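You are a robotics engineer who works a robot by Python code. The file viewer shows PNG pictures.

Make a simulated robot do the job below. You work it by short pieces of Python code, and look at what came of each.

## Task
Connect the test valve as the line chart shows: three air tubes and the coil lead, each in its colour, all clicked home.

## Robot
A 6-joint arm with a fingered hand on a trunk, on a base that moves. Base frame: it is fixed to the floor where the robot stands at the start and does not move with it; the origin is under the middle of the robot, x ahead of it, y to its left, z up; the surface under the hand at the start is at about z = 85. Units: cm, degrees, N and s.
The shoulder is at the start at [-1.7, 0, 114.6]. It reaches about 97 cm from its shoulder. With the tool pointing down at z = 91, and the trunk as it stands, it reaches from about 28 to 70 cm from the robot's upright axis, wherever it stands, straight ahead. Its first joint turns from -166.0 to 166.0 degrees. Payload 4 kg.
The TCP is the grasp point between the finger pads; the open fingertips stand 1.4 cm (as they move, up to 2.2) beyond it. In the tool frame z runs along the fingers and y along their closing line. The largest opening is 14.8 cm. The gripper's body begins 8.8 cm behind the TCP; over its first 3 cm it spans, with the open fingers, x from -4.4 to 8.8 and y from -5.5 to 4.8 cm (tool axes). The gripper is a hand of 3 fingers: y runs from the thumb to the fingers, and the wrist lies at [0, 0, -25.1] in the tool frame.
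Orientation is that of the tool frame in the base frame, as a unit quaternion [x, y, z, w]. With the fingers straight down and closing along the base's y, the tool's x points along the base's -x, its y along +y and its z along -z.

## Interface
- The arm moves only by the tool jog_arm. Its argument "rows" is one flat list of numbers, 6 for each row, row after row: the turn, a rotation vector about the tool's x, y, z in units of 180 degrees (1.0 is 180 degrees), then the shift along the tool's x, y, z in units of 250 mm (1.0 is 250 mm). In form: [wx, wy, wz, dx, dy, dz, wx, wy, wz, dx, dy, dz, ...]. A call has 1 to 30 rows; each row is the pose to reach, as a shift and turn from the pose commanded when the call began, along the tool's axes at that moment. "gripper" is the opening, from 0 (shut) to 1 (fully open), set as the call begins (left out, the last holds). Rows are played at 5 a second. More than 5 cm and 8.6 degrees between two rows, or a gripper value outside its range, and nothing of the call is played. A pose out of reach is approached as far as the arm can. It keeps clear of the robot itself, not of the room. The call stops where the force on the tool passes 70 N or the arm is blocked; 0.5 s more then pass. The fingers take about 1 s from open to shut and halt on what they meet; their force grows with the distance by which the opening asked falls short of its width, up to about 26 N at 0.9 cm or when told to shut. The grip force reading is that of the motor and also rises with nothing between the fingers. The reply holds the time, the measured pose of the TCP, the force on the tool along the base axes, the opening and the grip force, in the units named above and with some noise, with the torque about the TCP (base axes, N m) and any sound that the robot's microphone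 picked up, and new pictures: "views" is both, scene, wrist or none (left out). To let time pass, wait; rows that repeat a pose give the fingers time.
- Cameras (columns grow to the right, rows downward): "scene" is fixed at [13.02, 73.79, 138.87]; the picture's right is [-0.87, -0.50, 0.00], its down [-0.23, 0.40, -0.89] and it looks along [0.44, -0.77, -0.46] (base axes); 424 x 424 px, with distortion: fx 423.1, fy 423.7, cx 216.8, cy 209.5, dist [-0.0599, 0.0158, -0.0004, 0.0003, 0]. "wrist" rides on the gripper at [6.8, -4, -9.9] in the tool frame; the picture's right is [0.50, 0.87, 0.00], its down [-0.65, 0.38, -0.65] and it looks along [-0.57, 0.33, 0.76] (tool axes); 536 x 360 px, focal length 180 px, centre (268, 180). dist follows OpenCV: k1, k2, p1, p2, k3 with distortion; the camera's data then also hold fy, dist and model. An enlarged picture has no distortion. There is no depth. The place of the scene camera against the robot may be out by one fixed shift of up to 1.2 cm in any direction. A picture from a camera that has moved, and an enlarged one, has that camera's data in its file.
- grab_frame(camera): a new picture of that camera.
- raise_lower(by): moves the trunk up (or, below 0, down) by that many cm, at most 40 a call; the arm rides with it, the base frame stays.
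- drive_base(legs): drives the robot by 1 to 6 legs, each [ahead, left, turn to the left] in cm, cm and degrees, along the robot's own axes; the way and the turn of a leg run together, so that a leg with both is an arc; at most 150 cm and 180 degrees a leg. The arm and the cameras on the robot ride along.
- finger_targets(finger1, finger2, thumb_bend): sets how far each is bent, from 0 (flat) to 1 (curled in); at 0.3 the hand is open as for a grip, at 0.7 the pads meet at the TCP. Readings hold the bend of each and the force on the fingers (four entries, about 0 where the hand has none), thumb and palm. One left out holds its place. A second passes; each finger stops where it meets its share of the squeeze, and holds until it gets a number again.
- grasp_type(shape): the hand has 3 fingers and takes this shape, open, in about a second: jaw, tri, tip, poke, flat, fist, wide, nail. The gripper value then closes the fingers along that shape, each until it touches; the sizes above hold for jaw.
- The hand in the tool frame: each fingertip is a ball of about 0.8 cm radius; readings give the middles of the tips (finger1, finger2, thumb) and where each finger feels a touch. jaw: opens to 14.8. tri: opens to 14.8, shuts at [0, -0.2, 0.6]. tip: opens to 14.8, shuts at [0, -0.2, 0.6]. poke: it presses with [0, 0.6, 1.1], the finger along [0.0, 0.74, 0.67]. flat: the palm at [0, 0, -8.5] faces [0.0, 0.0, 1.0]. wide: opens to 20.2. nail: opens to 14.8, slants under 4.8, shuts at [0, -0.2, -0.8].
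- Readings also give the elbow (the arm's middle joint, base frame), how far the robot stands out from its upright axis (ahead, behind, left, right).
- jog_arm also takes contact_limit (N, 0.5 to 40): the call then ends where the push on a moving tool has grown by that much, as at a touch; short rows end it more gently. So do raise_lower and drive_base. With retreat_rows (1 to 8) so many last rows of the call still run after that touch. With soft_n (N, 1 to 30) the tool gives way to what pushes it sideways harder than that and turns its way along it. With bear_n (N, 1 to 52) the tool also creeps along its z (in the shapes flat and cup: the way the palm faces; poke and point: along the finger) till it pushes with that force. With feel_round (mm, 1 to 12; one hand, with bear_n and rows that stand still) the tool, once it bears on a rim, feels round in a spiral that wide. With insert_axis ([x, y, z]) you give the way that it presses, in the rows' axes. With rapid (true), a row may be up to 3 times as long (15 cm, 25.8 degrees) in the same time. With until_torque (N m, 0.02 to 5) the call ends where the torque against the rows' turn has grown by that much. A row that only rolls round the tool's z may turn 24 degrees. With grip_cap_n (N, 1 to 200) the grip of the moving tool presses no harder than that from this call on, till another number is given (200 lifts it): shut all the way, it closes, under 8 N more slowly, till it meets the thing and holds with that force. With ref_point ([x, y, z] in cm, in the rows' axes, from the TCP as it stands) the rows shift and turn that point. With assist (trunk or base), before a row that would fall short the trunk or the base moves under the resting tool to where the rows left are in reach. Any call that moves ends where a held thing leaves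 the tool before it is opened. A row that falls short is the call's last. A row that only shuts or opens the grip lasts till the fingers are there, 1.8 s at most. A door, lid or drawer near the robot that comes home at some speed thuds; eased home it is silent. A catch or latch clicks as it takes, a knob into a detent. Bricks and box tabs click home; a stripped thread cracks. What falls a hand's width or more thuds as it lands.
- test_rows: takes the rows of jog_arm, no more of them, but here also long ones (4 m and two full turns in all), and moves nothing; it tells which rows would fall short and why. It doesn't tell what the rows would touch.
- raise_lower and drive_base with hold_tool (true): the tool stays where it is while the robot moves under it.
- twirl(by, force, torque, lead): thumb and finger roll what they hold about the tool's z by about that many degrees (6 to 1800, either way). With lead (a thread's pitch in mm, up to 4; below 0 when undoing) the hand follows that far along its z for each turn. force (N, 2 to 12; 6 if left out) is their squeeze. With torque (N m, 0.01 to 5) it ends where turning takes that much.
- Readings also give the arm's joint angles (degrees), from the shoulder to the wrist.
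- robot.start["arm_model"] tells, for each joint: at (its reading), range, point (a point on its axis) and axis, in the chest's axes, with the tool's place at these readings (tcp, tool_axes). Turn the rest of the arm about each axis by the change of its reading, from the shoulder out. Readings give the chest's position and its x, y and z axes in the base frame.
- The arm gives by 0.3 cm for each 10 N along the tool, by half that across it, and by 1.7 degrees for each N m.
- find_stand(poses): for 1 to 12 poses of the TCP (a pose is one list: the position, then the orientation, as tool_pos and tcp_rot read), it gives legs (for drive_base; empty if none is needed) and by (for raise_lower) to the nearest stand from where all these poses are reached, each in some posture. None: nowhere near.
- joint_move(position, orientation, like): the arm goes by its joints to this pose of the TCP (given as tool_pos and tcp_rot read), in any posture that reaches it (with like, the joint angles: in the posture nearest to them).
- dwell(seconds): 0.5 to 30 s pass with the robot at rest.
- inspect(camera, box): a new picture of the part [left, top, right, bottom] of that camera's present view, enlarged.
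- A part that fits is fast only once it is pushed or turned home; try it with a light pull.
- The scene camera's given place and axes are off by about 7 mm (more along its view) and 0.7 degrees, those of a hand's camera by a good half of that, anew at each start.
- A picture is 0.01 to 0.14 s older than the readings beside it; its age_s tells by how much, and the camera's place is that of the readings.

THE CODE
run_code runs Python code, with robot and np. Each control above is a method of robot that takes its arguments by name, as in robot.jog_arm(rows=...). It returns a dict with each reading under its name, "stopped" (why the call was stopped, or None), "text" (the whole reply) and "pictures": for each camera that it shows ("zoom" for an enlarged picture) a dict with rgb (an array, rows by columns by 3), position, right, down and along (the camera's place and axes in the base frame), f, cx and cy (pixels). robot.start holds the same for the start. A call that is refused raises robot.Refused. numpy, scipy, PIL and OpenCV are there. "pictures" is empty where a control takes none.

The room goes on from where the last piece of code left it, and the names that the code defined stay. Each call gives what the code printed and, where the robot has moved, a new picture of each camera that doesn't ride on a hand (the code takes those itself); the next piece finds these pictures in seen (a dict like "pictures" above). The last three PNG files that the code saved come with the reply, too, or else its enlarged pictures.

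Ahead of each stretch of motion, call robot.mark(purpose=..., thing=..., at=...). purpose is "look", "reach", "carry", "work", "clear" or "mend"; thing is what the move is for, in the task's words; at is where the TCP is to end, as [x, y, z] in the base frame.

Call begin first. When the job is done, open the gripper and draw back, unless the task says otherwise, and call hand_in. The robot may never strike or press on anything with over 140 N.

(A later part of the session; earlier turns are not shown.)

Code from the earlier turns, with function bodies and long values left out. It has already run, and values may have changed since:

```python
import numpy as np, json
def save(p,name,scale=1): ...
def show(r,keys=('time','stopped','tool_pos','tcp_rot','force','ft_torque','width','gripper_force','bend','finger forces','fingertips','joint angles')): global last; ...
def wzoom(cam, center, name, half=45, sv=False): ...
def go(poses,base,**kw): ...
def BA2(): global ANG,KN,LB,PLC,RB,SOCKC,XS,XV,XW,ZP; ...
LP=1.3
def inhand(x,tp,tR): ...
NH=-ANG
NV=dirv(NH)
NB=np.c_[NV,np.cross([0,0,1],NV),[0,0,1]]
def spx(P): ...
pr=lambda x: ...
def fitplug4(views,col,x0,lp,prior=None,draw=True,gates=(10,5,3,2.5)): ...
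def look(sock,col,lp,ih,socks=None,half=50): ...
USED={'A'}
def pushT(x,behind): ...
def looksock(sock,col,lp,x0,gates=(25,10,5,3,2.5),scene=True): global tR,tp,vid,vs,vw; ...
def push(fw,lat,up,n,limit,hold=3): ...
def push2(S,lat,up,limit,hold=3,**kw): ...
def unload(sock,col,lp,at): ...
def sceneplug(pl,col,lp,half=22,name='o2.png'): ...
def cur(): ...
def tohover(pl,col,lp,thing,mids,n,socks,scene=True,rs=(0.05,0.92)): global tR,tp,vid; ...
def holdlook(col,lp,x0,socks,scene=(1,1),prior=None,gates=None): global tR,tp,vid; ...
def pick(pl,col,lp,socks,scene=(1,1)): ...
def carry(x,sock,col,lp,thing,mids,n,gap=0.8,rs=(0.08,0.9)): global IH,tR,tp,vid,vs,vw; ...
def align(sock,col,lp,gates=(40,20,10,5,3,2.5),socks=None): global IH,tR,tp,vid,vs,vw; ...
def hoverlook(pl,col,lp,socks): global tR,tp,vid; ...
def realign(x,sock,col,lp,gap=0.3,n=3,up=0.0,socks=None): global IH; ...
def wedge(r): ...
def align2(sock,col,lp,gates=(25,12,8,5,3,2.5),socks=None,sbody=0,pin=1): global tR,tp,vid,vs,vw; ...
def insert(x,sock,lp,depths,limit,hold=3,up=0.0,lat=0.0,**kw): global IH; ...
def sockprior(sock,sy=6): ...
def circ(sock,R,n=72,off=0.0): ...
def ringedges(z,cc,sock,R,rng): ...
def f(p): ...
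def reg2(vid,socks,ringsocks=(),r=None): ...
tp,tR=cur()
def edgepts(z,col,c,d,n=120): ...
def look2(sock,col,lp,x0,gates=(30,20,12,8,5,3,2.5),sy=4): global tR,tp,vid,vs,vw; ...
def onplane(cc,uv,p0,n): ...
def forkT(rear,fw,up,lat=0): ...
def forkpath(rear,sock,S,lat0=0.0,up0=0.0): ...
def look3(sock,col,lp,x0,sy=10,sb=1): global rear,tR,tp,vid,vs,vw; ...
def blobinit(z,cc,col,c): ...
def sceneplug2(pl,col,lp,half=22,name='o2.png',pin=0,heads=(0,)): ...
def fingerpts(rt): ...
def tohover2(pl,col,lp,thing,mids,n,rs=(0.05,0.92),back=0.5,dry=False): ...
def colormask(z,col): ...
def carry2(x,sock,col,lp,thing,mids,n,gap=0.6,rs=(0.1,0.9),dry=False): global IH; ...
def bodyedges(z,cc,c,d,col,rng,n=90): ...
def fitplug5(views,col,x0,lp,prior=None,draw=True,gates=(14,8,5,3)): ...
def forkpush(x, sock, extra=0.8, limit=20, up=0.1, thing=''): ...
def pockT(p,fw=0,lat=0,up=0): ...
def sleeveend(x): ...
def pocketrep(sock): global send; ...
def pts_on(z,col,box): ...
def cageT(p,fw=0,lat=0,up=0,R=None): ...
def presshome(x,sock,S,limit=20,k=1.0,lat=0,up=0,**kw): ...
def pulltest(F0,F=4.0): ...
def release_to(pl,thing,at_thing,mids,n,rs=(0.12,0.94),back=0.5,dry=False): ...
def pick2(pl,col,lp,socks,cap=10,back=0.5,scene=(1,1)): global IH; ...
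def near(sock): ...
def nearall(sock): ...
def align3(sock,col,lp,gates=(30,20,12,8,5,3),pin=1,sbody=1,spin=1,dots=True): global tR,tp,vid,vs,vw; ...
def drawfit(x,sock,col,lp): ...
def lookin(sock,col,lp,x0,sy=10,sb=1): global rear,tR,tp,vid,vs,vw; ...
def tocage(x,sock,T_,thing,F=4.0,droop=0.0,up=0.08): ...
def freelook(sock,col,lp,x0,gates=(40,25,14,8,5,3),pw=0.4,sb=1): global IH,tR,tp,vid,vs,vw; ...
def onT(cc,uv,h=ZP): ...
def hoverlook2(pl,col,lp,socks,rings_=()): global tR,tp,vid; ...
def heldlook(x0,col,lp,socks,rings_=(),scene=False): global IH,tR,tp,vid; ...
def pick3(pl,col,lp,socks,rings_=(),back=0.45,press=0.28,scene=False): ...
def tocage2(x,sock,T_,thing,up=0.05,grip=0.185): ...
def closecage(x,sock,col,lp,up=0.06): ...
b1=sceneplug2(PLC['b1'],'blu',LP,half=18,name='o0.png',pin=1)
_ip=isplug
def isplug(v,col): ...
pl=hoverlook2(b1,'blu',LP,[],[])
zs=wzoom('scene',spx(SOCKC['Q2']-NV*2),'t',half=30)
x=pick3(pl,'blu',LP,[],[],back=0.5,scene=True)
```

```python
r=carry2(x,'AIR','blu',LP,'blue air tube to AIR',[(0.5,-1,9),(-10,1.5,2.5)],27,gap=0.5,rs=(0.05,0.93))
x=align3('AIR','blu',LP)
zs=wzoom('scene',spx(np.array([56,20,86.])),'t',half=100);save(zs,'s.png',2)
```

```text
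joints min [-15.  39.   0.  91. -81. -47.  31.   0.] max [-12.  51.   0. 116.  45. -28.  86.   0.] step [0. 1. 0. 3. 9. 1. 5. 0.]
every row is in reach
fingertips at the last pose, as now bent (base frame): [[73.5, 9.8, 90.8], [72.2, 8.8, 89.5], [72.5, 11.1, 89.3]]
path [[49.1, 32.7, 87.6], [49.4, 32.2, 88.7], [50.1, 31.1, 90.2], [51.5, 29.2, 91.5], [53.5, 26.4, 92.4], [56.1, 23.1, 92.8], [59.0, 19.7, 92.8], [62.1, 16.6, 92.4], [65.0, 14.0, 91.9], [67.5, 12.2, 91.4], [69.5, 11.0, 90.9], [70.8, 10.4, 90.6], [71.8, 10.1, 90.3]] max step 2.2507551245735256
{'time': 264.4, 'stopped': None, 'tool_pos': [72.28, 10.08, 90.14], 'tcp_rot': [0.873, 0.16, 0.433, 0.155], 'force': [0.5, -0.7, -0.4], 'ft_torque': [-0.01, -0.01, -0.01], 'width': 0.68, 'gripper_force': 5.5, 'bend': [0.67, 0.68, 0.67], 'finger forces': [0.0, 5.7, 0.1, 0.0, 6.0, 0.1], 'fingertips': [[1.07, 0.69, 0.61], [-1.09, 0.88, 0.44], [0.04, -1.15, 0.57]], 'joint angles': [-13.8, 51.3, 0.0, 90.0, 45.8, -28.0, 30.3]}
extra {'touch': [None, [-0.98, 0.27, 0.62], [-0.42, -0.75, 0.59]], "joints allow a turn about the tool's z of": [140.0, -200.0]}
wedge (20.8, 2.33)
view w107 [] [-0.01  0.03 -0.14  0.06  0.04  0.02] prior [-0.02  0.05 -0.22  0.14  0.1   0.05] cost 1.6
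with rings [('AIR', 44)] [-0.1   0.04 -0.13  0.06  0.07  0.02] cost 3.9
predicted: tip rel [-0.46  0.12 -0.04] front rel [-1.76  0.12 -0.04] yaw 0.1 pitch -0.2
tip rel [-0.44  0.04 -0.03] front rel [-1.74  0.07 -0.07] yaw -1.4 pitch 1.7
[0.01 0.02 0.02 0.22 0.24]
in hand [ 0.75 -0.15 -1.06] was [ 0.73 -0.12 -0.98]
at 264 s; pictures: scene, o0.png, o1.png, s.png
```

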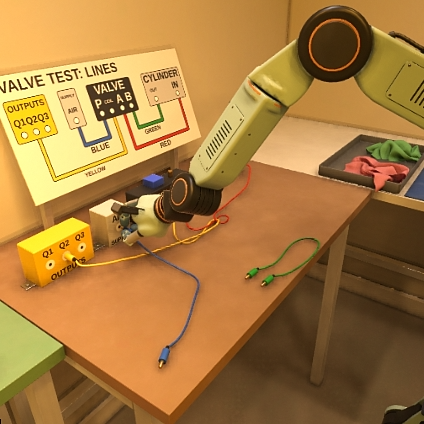

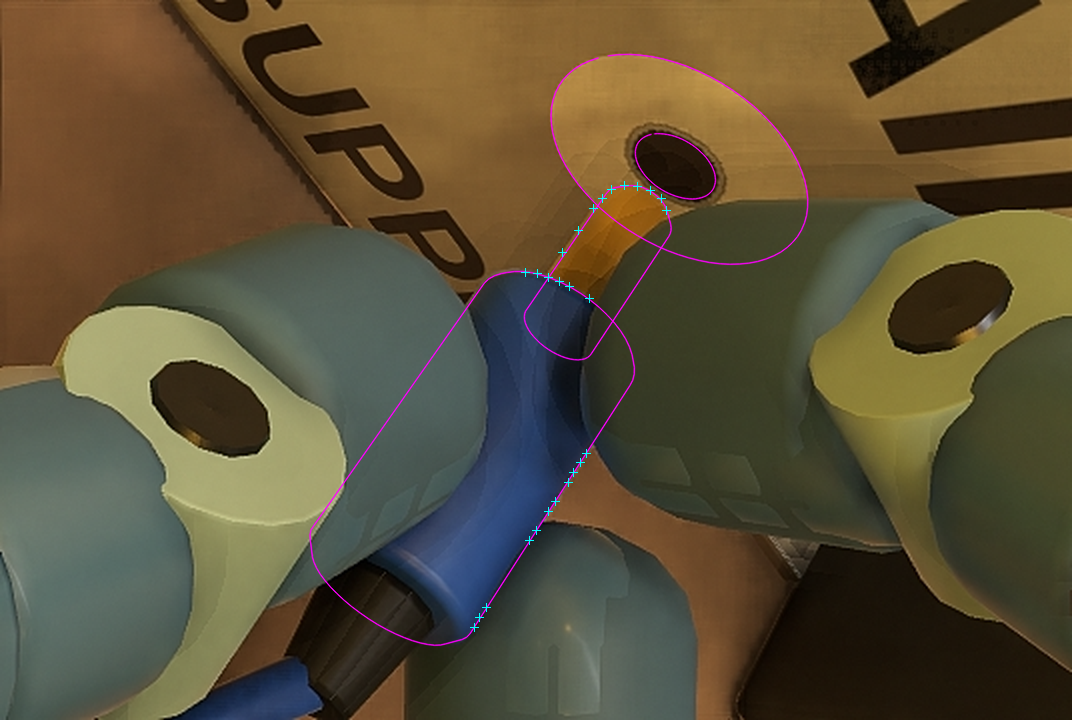

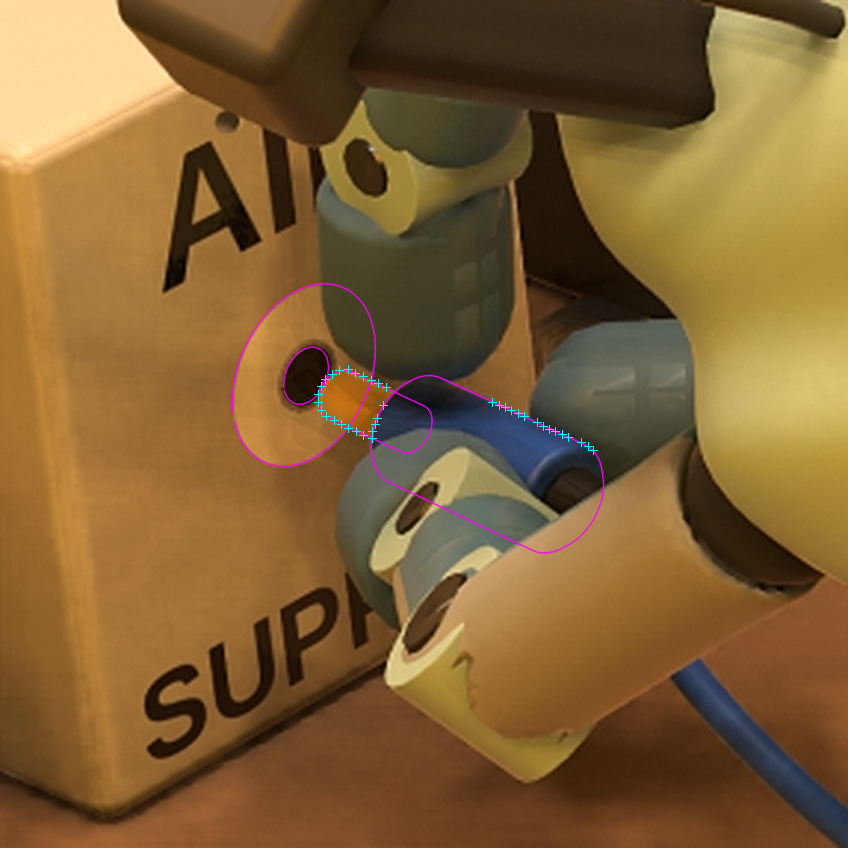

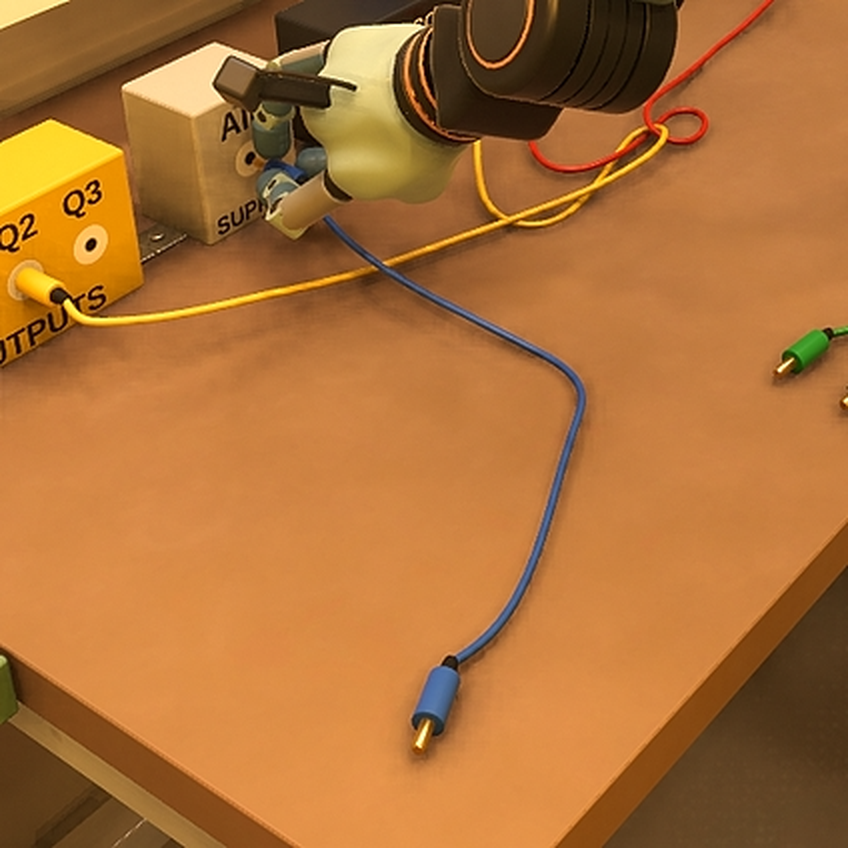

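```python
import inspect as _i
USED.add('AIR')
robot.mark(purpose='work',thing='blue tube plug into AIR',at=[float(v) for v in tp+NV*0.75])
r=insert(x,'AIR',LP,[-0.3,-0.18,-0.07,0.04,0.14,0.24],limit=3.5,hold=1,grip_cap_n=14)
r=robot.finger_targets(finger1=0.693,finger2=0.75,thumb_bend=0.75);show(r);print(wedge(r))
x=align3('AIR','blu',LP,pin=0)
```

```text
{'time': 265.9, 'stopped': None, 'tool_pos': [72.93, 9.85, 90.21], 'tcp_rot': [0.877, 0.172, 0.425, 0.145], 'force': [-0.2, 0.2, 0.0], 'ft_torque': [0.0, 0.01, 0.0], 'width': 0.68, 'gripper_force': 5.8, 'bend': [0.67, 0.68, 0.67], 'finger forces': [0.2, 5.8, 0.0, 0.0, 6.0, 0.0], 'fingertips': [[1.07, 0.69, 0.61], [-1.09, 0.88, 0.44], [0.04, -1.15, 0.57]], 'joint angles': [-12.8, 51.3, 0.0, 88.5, 45.5, -24.5, 28.8]}
extra {'touch': [None, [-1.0, 0.29, 0.63], [-0.43, -0.86, 0.59]], "joints allow a turn about the tool's z of": [140.0, -200.0]}
force (socket axes) [-0.22  0.18  0.  ] heard None wedge (25.7, 2.33)
{'time': 266.8, 'stopped': None, 'tool_pos': [72.89, 9.89, 90.23], 'tcp_rot': [0.877, 0.172, 0.425, 0.145], 'force': [-0.8, 0.5, -0.3], 'ft_torque': [-0.01, 0.0, 0.03], 'width': 0.21, 'gripper_force': 6.2, 'bend': [0.69, 0.67, 0.68], 'finger forces': [0.1, 6.1, 0.0, 0.0, 7.1, 0.0], 'fingertips': [[0.82, 0.49, 0.54], [-1.01, 1.05, 0.51], [-0.06, -0.93, 0.59]], 'joint angles': [-12.8, 51.2, 0.0, 88.6, 45.4, -24.5, 28.9]}
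extra {'mean force': [-0.51, 0.62, -0.02], 'touch': [None, [-0.98, 0.49, 0.75], [-0.3, -0.52, 0.69]]}
(20.2, 2.2)
view w108 [] [ 0.1  -0.04 -0.12 -0.01 -0.02 -0.04] prior [ 0.15 -0.07 -0.19 -0.03 -0.05 -0.1 ] cost 1.5
with rings [('AIR', 41)] [ 0.11 -0.04 -0.08 -0.01 -0.02 -0.03] cost 2.8
predicted: tip rel [0.2  0.03 0.  ] front rel [-1.1   0.02 -0.  ] yaw 0.2 pitch 0.2
tip rel [ 0.28  0.01 -0.  ] front rel [-1.02 -0.04  0.  ] yaw 2.5 pitch -0.0
[0.02 0.02 0.02 0.77 0.72]
in hand [ 0.84 -0.26 -1.05] was [ 0.75 -0.15 -1.06]
at 267 s; pictures: scene, o0.png, o1.png
```

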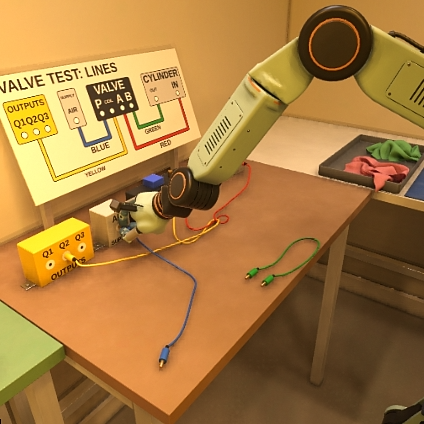

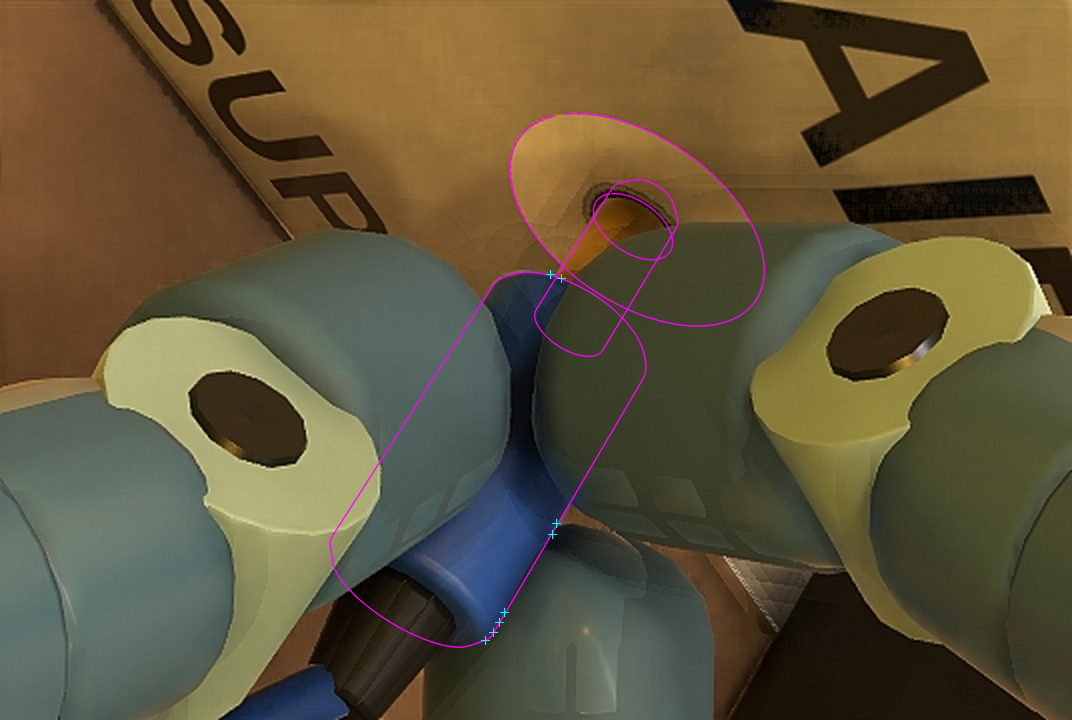

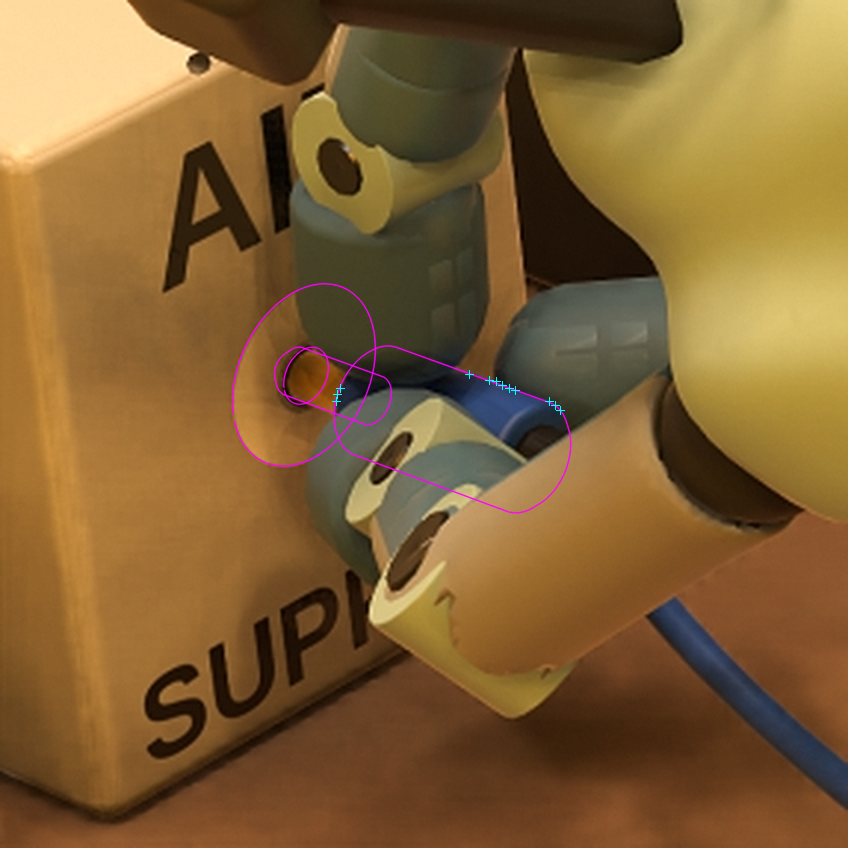

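```python
IH=inhand(x,tp,tR)
r=push2([0.07,0.15,0.23,0.31,0.39,0.46],0.08,0.0,limit=6,hold=2);print(wedge(r))
x=lookin('AIR','blu',LP,IH)
```

```text
{'time': 268.8, 'stopped': None, 'tool_pos': [73.21, 9.82, 90.2], 'tcp_rot': [0.877, 0.172, 0.424, 0.145], 'force': [-3.2, 1.1, 0.9], 'ft_torque': [0.0, 0.01, -0.04], 'width': 0.21, 'gripper_force': 7.1, 'bend': [0.69, 0.67, 0.68], 'finger forces': [0.0, 6.5, 0.1, 0.0, 7.7, 0.1], 'fingertips': [[0.82, 0.49, 0.54], [-1.06, 1.06, 0.64], [-0.06, -0.93, 0.59]], 'joint angles': [-12.7, 51.7, 0.0, 87.5, 46.4, -23.9, 27.6]}
extra {'mean force': [-4.26, 0.81, 0.0], 'touch': [None, [-0.99, 0.39, 0.6], [-0.24, -0.59, 0.67]], "joints allow a turn about the tool's z of": [140.0, -200.0]}
force (socket axes) [-4.32  0.37  0.  ]
[]
(11.1, 2.23)
view w109 [] [ 0.02 -0.03 -0.19 -0.03  0.04 -0.01] prior [ 0.03 -0.05 -0.3  -0.08  0.09 -0.02] cost 2.0
with rings [('AIR', 32)] [ 0.07  0.02 -0.14 -0.03  0.04  0.01] cost 4.0
tip rel [ 0.61  0.01 -0.01] front rel [-0.69  0.    0.03] yaw 0.5 pitch -1.7
edges 17 sd [0.02 0.02 0.02 0.75 0.79] cage rel [0.31 0.21 0.66] tips rel centre [array([0.28, 0.17, 1.48]), array([-0.49, -1.24,  0.34]), array([-0.53,  0.99,  0.27])]
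at 269 s; pictures: scene, o0.png, o1.png
```

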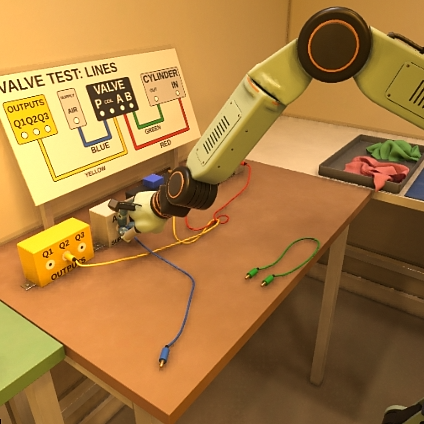

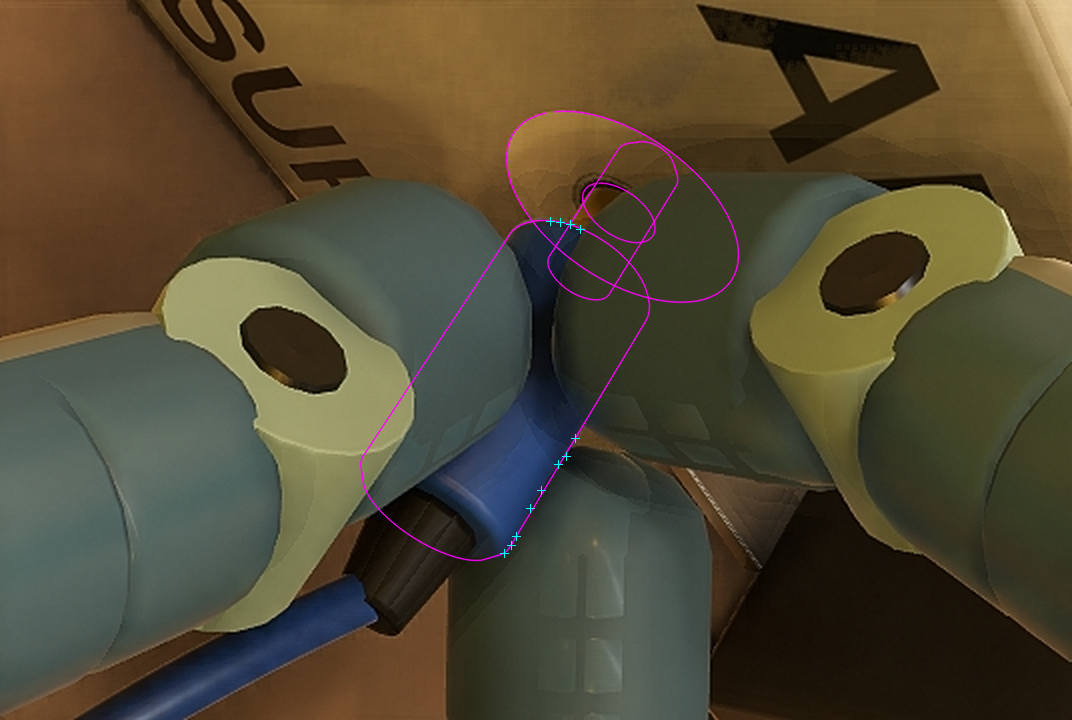

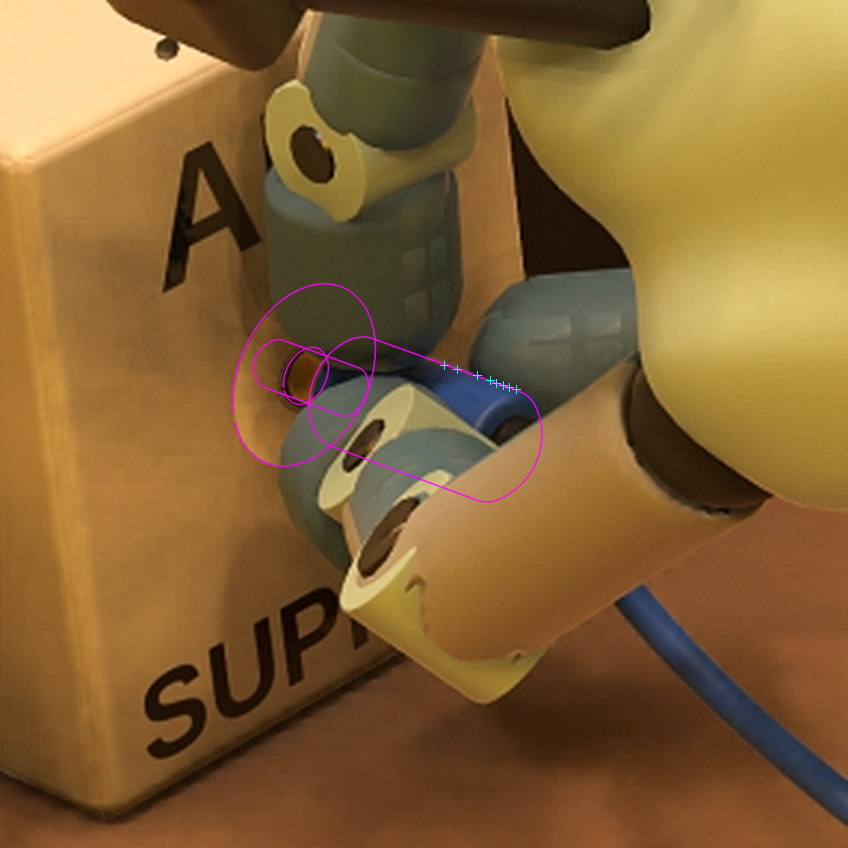

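```python
robot.mark(purpose='reach',thing='blue tube plug in AIR, firm grip for pressing home',at=[float(v) for v in tp-NV*0.2])
r=go([(tp-NV*0.2,tR)],(tp,tR))
r=robot.finger_targets(finger2=0.61,thumb_bend=0.61);show(r)
x=lookin('AIR','blu',LP,x)
```

```text
{'time': 269.2, 'stopped': None, 'tool_pos': [73.17, 9.82, 90.21], 'tcp_rot': [0.877, 0.172, 0.425, 0.145], 'force': [-0.2, 0.3, -0.5], 'ft_torque': [0.01, -0.04, 0.03], 'width': 0.24, 'gripper_force': 6.9, 'bend': [0.69, 0.67, 0.68], 'finger forces': [0.0, 6.1, 0.1, 0.0, 6.9, 0.1], 'fingertips': [[0.82, 0.49, 0.54], [-1.06, 1.06, 0.64], [-0.06, -0.93, 0.59]], 'joint angles': [-12.7, 51.6, 0.0, 87.7, 46.1, -24.1, 28.0]}
extra {'touch': [None, [-0.95, 0.46, 0.65], [-0.3, -0.64, 0.77]], "joints allow a turn about the tool's z of": [140.0, -200.0]}
{'time': 270.2, 'stopped': None, 'tool_pos': [73.19, 9.95, 90.16], 'tcp_rot': [0.877, 0.172, 0.425, 0.145], 'force': [-0.2, -0.4, -0.3], 'ft_torque': [0.03, 0.0, 0.0], 'width': 1.56, 'gripper_force': 0.0, 'bend': [0.69, 0.61, 0.6], 'finger forces': [0.1, 0.0, 0.1, 0.0, 0.0, 0.1], 'fingertips': [[0.82, 0.49, 0.54], [-2.14, 1.3, 0.48], [-0.03, -2.47, 0.52]], 'joint angles': [-12.8, 51.6, 0.0, 87.7, 46.2, -24.2, 28.0]}
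extra {'mean force': [0.41, 0.19, 0.23]}
view w110 [] [ 0.   -0.02 -0.17 -0.    0.05 -0.01] prior [ 0.   -0.04 -0.27 -0.01  0.13 -0.03] cost 1.7
with rings [('AIR', 32)] [ 0.02 -0.04 -0.09 -0.02  0.06 -0.01] cost 4.0
tip rel [0.58 0.   0.  ] front rel [-0.72  0.01 -0.  ] yaw -0.3 pitch 0.3
edges 30 sd [0.02 0.02 0.02 0.77 0.91] cage rel [0.28 0.23 0.72] tips rel centre [array([0.25, 0.2 , 1.52]), array([-1.16, -1.94, -0.18]), array([-1.02,  2.38, -0.24])]
at 270 s; pictures: scene, o0.png, o1.png
```

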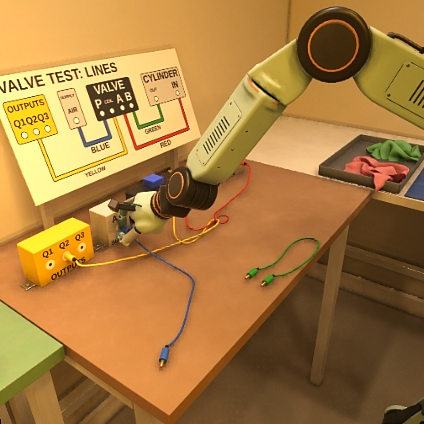

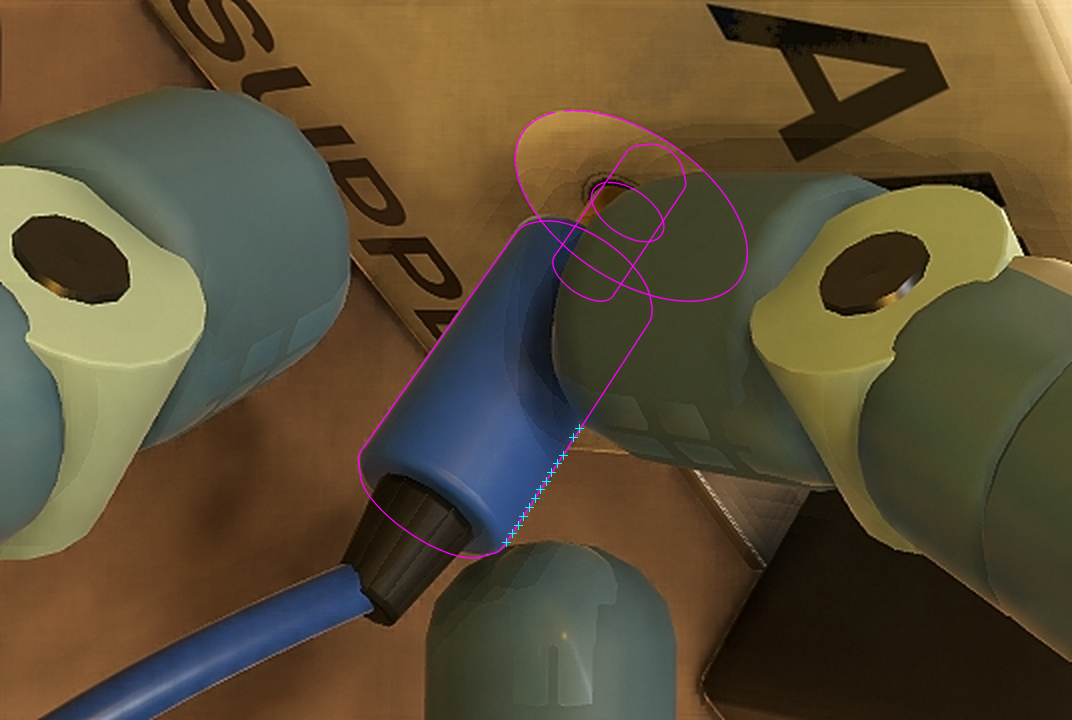

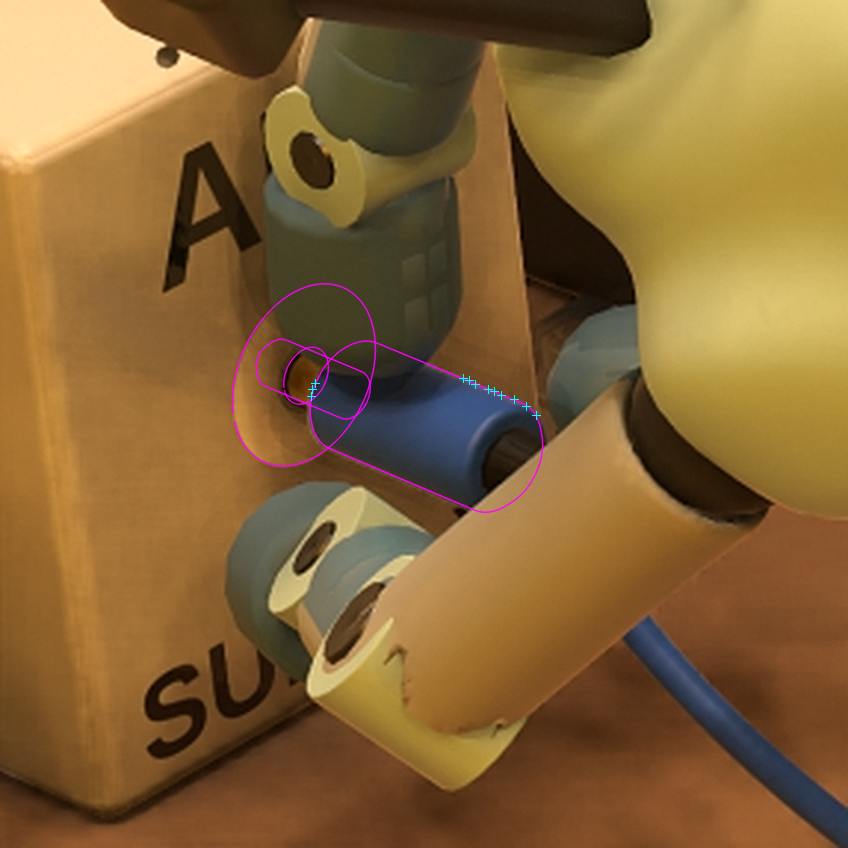

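```python
r=tocage2(x,'AIR',77,'blue tube plug in AIR, firm grip for pressing home')
x=lookin('AIR','blu',LP,x)
```

```text
cage from [0.28 0.23 0.72]
joints min [-13.  51.   0.  88.  22. -58.  30.   0.] max [-13.  61.   0.  93.  44. -25.  51.   0.] step [0. 3. 0. 2. 6. 8. 6. 0.]
every row is in reach
fingertips at the last pose, as now bent (base frame): [[73.6, 9.6, 90.1], [72.9, 7.5, 88.1], [73.2, 11.8, 88.0]]
{'time': 271.1, 'stopped': None, 'tool_pos': [72.93, 9.88, 90.52], 'tcp_rot': [0.866, 0.17, 0.446, 0.152], 'force': [-0.7, 0.1, -0.1], 'ft_torque': [0.03, -0.01, 0.03], 'width': 1.57, 'gripper_force': 0.1, 'bend': [0.69, 0.61, 0.61], 'finger forces': [0.1, 0.1, 0.1, 0.0, 0.0, 0.0], 'fingertips': [[0.82, 0.49, 0.54], [-2.14, 1.3, 0.48], [0.01, -2.48, 0.56]], 'joint angles': [-12.9, 51.6, 0.0, 89.7, 40.5, -28.1, 33.8]}
extra {"joints allow a turn about the tool's z of": [140.0, -200.0]}
{'time': 272.5, 'stopped': None, 'tool_pos': [72.89, 9.64, 89.33], 'tcp_rot': [0.766, 0.164, 0.591, 0.191], 'force': [0.5, 0.6, -0.1], 'ft_torque': [0.0, -0.02, -0.01], 'width': 2.83, 'gripper_force': 0.0, 'bend': [0.63, 0.63, 0.62], 'finger forces': [0.0, 0.1, 0.1, 0.0, 0.1, 0.1], 'fingertips': [[1.77, 1.13, 0.59], [-1.92, 1.07, 0.64], [0.05, -2.17, 0.65]], 'joint angles': [-13.2, 60.6, 0.0, 92.5, 22.4, -57.9, 50.7]}
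extra {"joints allow a turn about the tool's z of": [120.0, -220.0]}
view w111 [] [ 0.1  -0.04 -0.2   0.04  0.04  0.02] prior [ 0.17 -0.06 -0.31  0.1   0.11  0.05] cost 2.9
with rings [('AIR', 48)] [ 0.04  0.03 -0.19  0.05  0.07  0.03] cost 6.2
tip rel [0.58 0.04 0.  ] front rel [-0.72  0.03 -0.01] yaw 0.7 pitch 0.7
edges 40 sd [0.02 0.02 0.02 0.51 0.39] cage rel [-0.03  0.    0.07] tips rel centre [array([-0.11, -0.1 ,  2.11]), array([-0.8 , -1.89, -1.04]), array([-0.77,  1.9 , -0.96])]
at 272 s; pictures: scene, o0.png, o1.png
```

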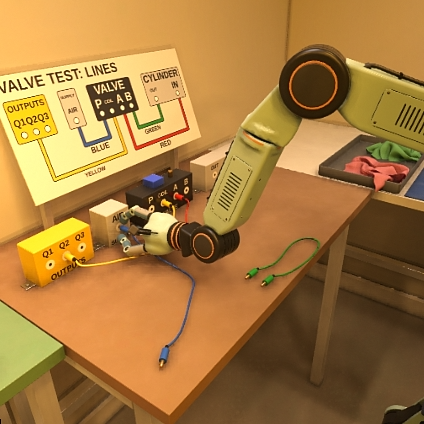

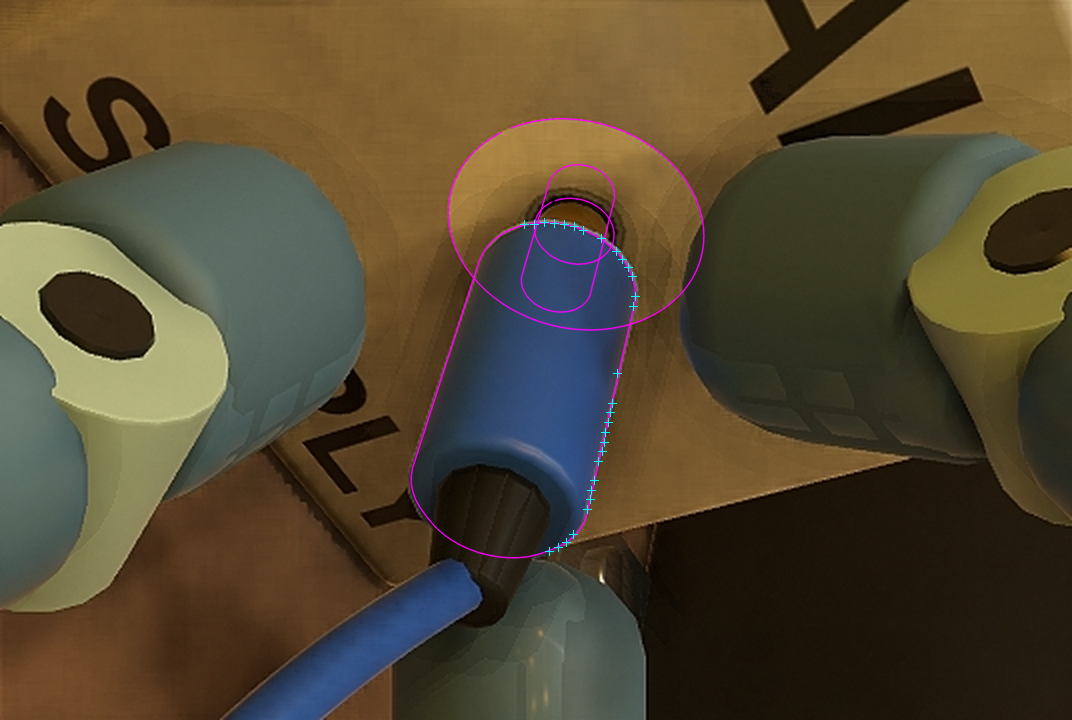

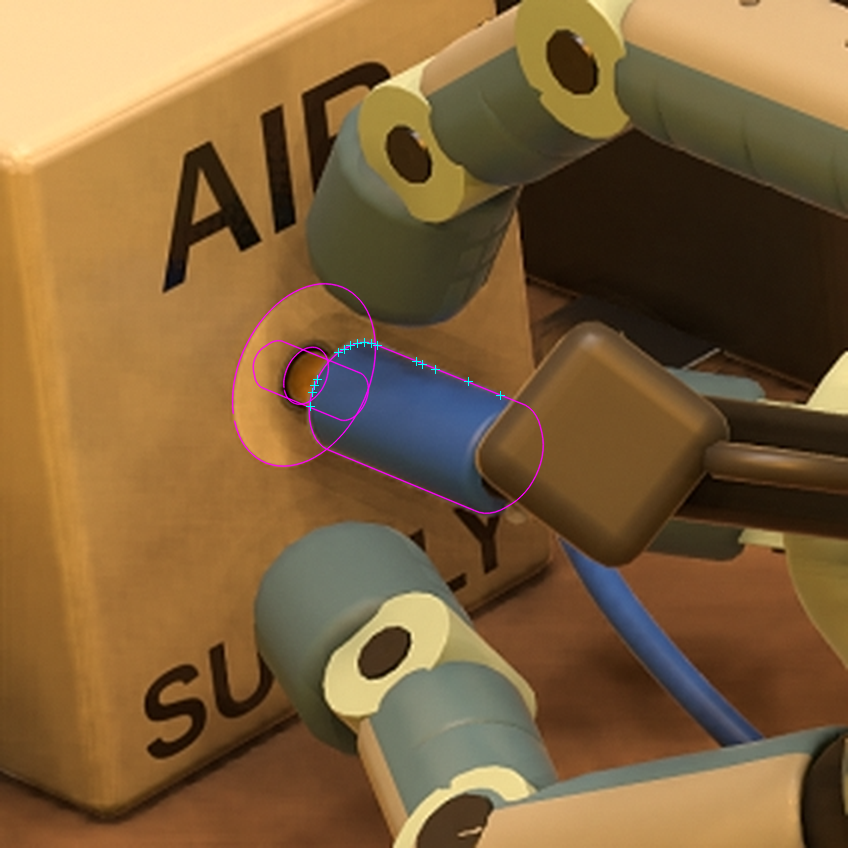

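```python
x=closecage(x,'AIR','blu',LP)
```

```text
{'time': 273.9, 'stopped': None, 'tool_pos': [72.91, 9.67, 89.49], 'tcp_rot': [0.766, 0.165, 0.592, 0.191], 'force': [1.9, -0.5, 0.8], 'ft_torque': [-0.05, -0.07, -0.01], 'width': 1.18, 'gripper_force': 8.2, 'bend': [0.69, 0.68, 0.66], 'finger forces': [6.7, 6.6, 0.0, 0.0, 6.2, 0.1], 'fingertips': [[0.97, 0.47, 0.52], [-1.08, 0.62, 0.48], [0.07, -1.3, 0.49]], 'joint angles': [-13.2, 60.7, 0.0, 92.4, 22.4, -57.9, 50.6]}
extra {'touch': [[0.58, 0.32, 0.63], [-0.66, 0.22, 0.47], [-0.15, -0.61, 0.46]], "joints allow a turn about the tool's z of": [120.0, -220.0]}
force [ 1.94 -0.3   0.8 ]
view w112 [] [ 0.05 -0.01  0.03 -0.    0.    0.08] prior [ 0.08 -0.01  0.05 -0.    0.01  0.18] cost 0.9
with rings [('AIR', 34)] [-0.    0.02 -0.    0.01  0.02  0.08] cost 2.6
tip rel [0.61 0.04 0.03] front rel [-0.69  0.02 -0.01] yaw 1.1 pitch 1.6
edges 26 sd [0.03 0.03 0.02 0.85 0.72] cage rel [0.01 0.   0.1 ] tips rel centre [array([-0.37,  0.07,  1.15]), array([-0.79, -1.08, -0.5 ]), array([-0.78,  1.15, -0.47])]
at 274 s; pictures: scene, o0.png, o1.png
```

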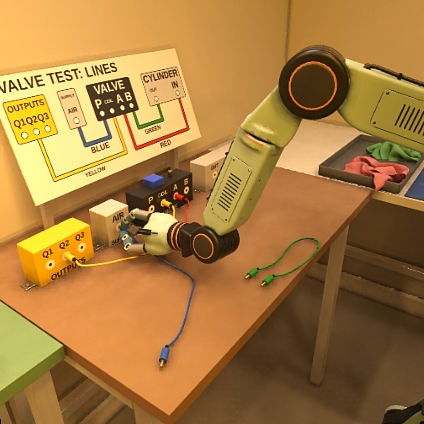

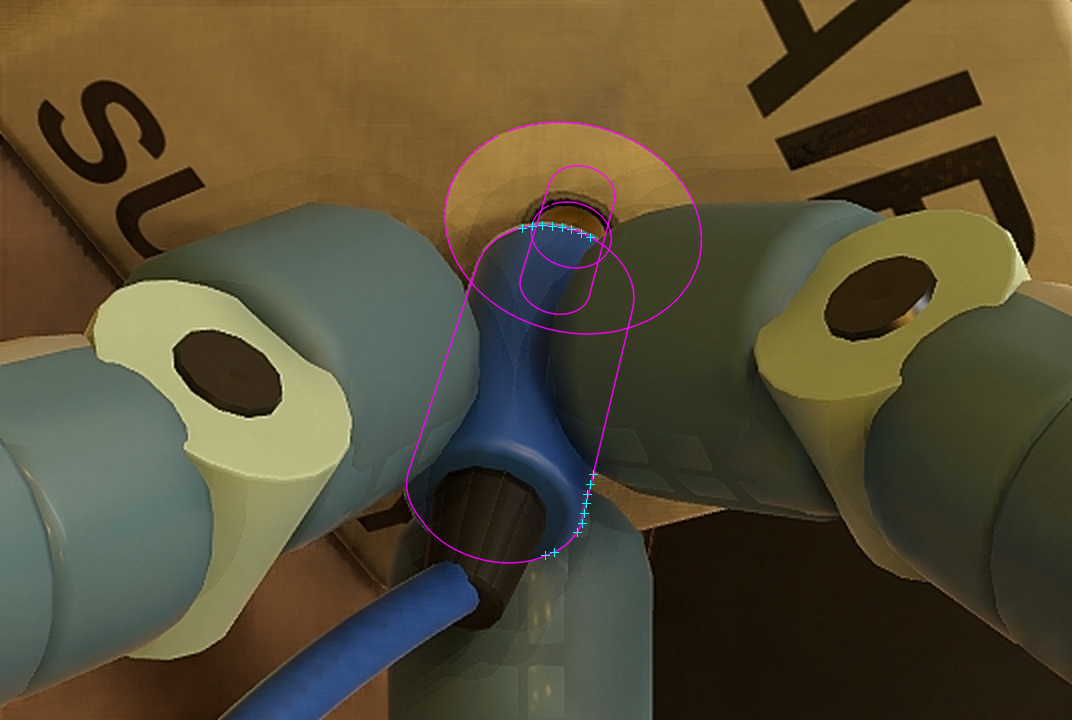

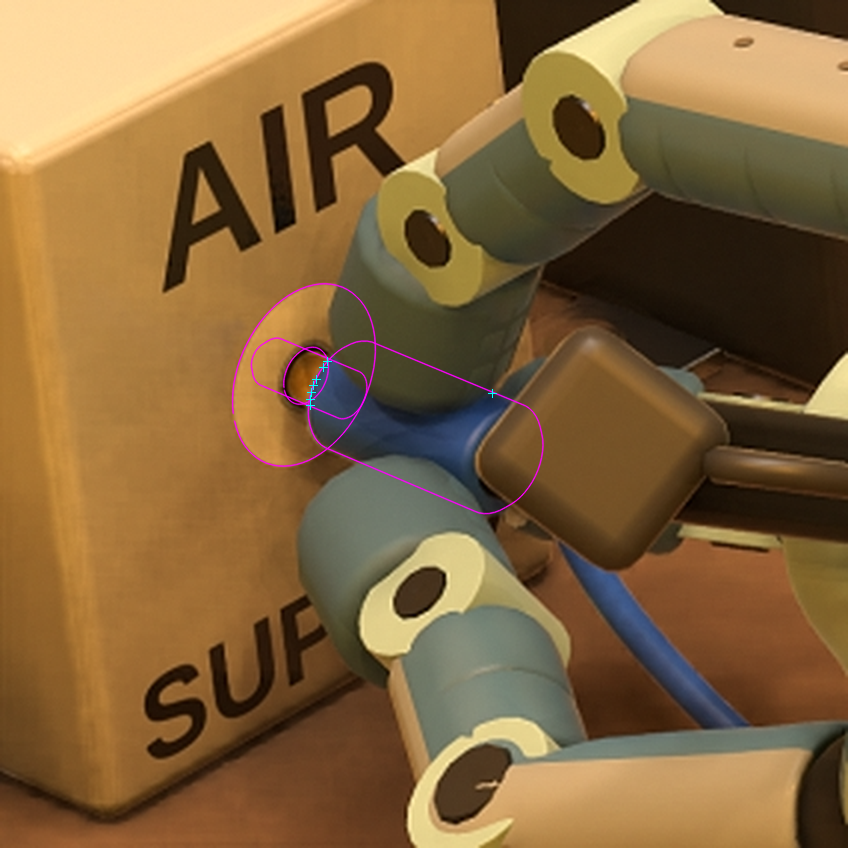

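```python
robot.mark(purpose='work',thing='blue tube plug into AIR, press home',at=[float(v) for v in tp+NV*0.7])
r=presshome(x,'AIR',[0.05,0.14,0.3,0.5,0.7,0.9,1.08,1.24,1.36,1.45],limit=22,k=0.8,up=0.0,grip_cap_n=200)
F=-(NB.T@np.array(r.get('mean force',r['force'])))[0]
x=lookin('AIR','blu',LP,np.r_[x[:3]+NV*0.68,NH,0])
```

```text
{'time': 276.5, 'stopped': None, 'tool_pos': [73.8, 9.72, 89.48], 'tcp_rot': [0.773, 0.158, 0.583, 0.194], 'force': [-9.7, -0.4, 2.8], 'ft_torque': [-0.01, -0.05, -0.02], 'width': 1.27, 'gripper_force': 27.1, 'bend': [0.7, 0.69, 0.67], 'finger forces': [25.7, 26.0, 0.0, 0.0, 25.4, 0.0], 'fingertips': [[0.89, 0.5, 0.44], [-0.95, 0.66, 0.49], [0.06, -1.08, 0.46]], 'joint angles': [-13.2, 60.9, 0.0, 90.0, 24.2, -54.9, 49.3]}
extra {'mean force': [-10.47, -0.17, 3.58], 'touch': [[0.47, 0.29, 0.6], [-0.69, 0.33, 0.35], [-0.13, -0.67, 0.37]], "joints allow a turn about the tool's z of": [120.0, -220.0], 'heard': 'snap'}
force [-10.4   -1.23   3.58] heard snap
view w113 [] [ 0.1   0.11 -0.03 -0.03  0.03 -0.06] prior [ 0.16  0.17 -0.05 -0.06  0.08 -0.14] cost 1.7
with rings [('AIR', 19)] [ 0.11  0.14 -0.06 -0.02  0.03 -0.05] cost 2.7
tip rel [1.34 0.03 0.03] front rel [0.04 0.02 0.01] yaw 0.6 pitch 0.9
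edges 18 sd [0.03 0.03 0.03 0.8  0.67] cage rel [0.19 0.03 0.08] tips rel centre [array([-0.27,  0.04,  1.1 ]), array([-0.61, -1.02, -0.38]), array([-0.6 ,  1.  , -0.36])]
at 277 s; pictures: scene, o0.png, o1.png
```

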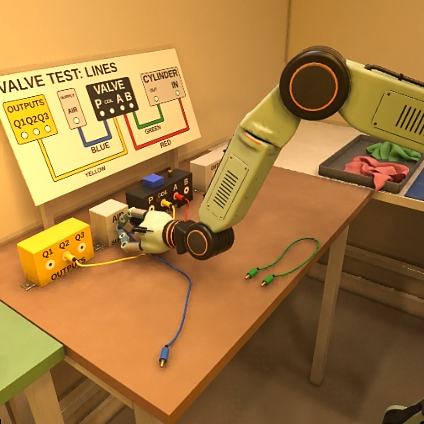

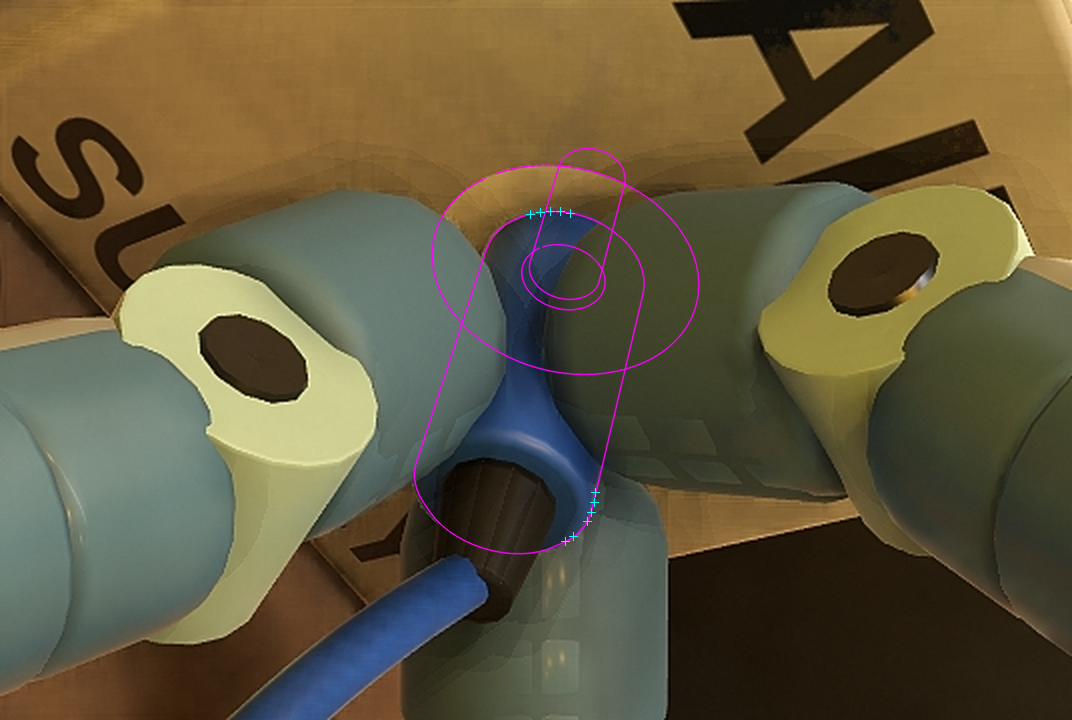

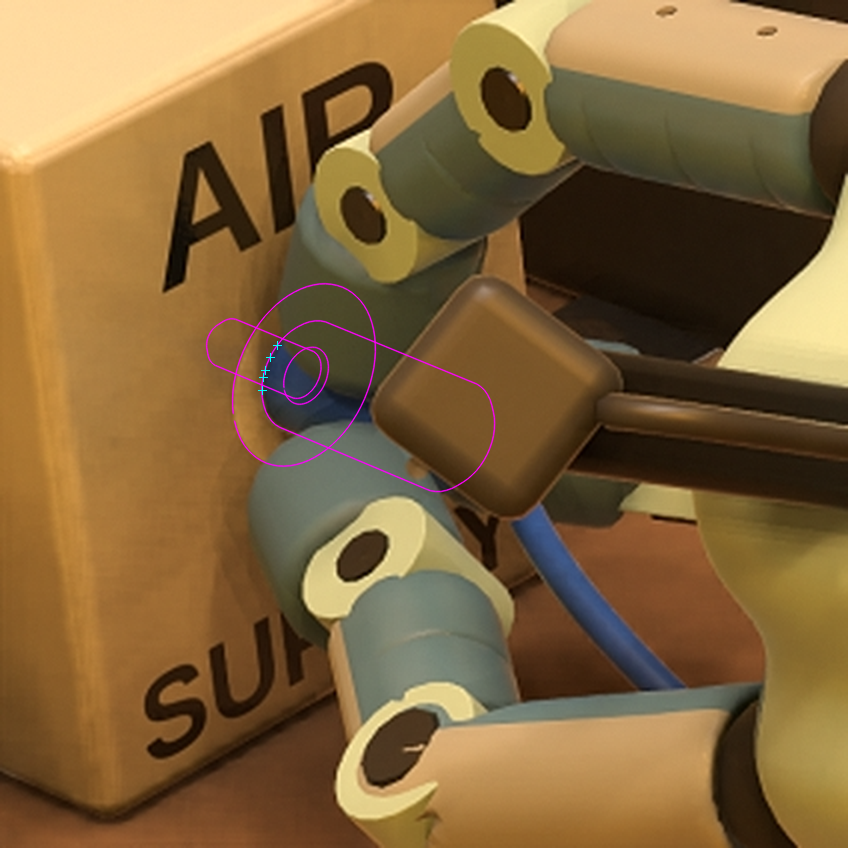

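```python
robot.mark(purpose='work',thing='blue tube plug in AIR, light pull to check',at=[float(v) for v in tp-NV*0.2])
r=pulltest(F,4.5)
x=lookin('AIR','blu',LP,x)
pl=sceneplug2(np.array([45,33.5,108.]),'blu',LP,half=18,pin=1)
```

```text
{'time': 277.8, 'stopped': None, 'tool_pos': [73.64, 9.71, 89.4], 'tcp_rot': [0.772, 0.159, 0.585, 0.192], 'force': [3.5, -0.2, 1.0], 'ft_torque': [0.0, -0.02, 0.0], 'width': 1.25, 'gripper_force': 25.9, 'bend': [0.7, 0.69, 0.67], 'finger forces': [22.6, 24.3, 0.0, 0.0, 24.7, 0.0], 'fingertips': [[0.89, 0.5, 0.44], [-0.95, 0.66, 0.49], [-0.01, -1.22, 0.42]], 'joint angles': [-13.3, 60.7, 0.0, 90.6, 24.1, -55.4, 49.5]}
extra {'mean force': [3.78, -0.86, 1.57], 'touch': [[0.47, 0.22, 0.63], [-0.7, 0.3, 0.45], [-0.1, -0.73, 0.33]], "joints allow a turn about the tool's z of": [120.0, -220.0]}
force [ 3.85 -0.47  1.57] heard None
view w114 [] [ 0.08  0.02 -0.12 -0.04  0.    0.05] prior [ 0.12  0.03 -0.19 -0.1   0.01  0.12] cost 1.5
with rings [('AIR', 20)] [ 0.08  0.01 -0.08 -0.05 -0.    0.05] cost 2.5
tip rel [1.34 0.06 0.04] front rel [0.04 0.02 0.02] yaw 1.7 pitch 0.8
edges 18 sd [0.03 0.03 0.03 0.77 0.6 ] cage rel [0.06 0.07 0.12] tips rel centre [array([-0.4 ,  0.06,  1.14]), array([-0.73, -0.99, -0.34]), array([-0.8 ,  1.11, -0.44])]
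blu [ 46.02  33.42  85.72 109.21   0.  ] [0.01 0.01 0.01 0.16 0.1 ]
at 278 s; pictures: scene, o0.png, o1.png, o2.png
```

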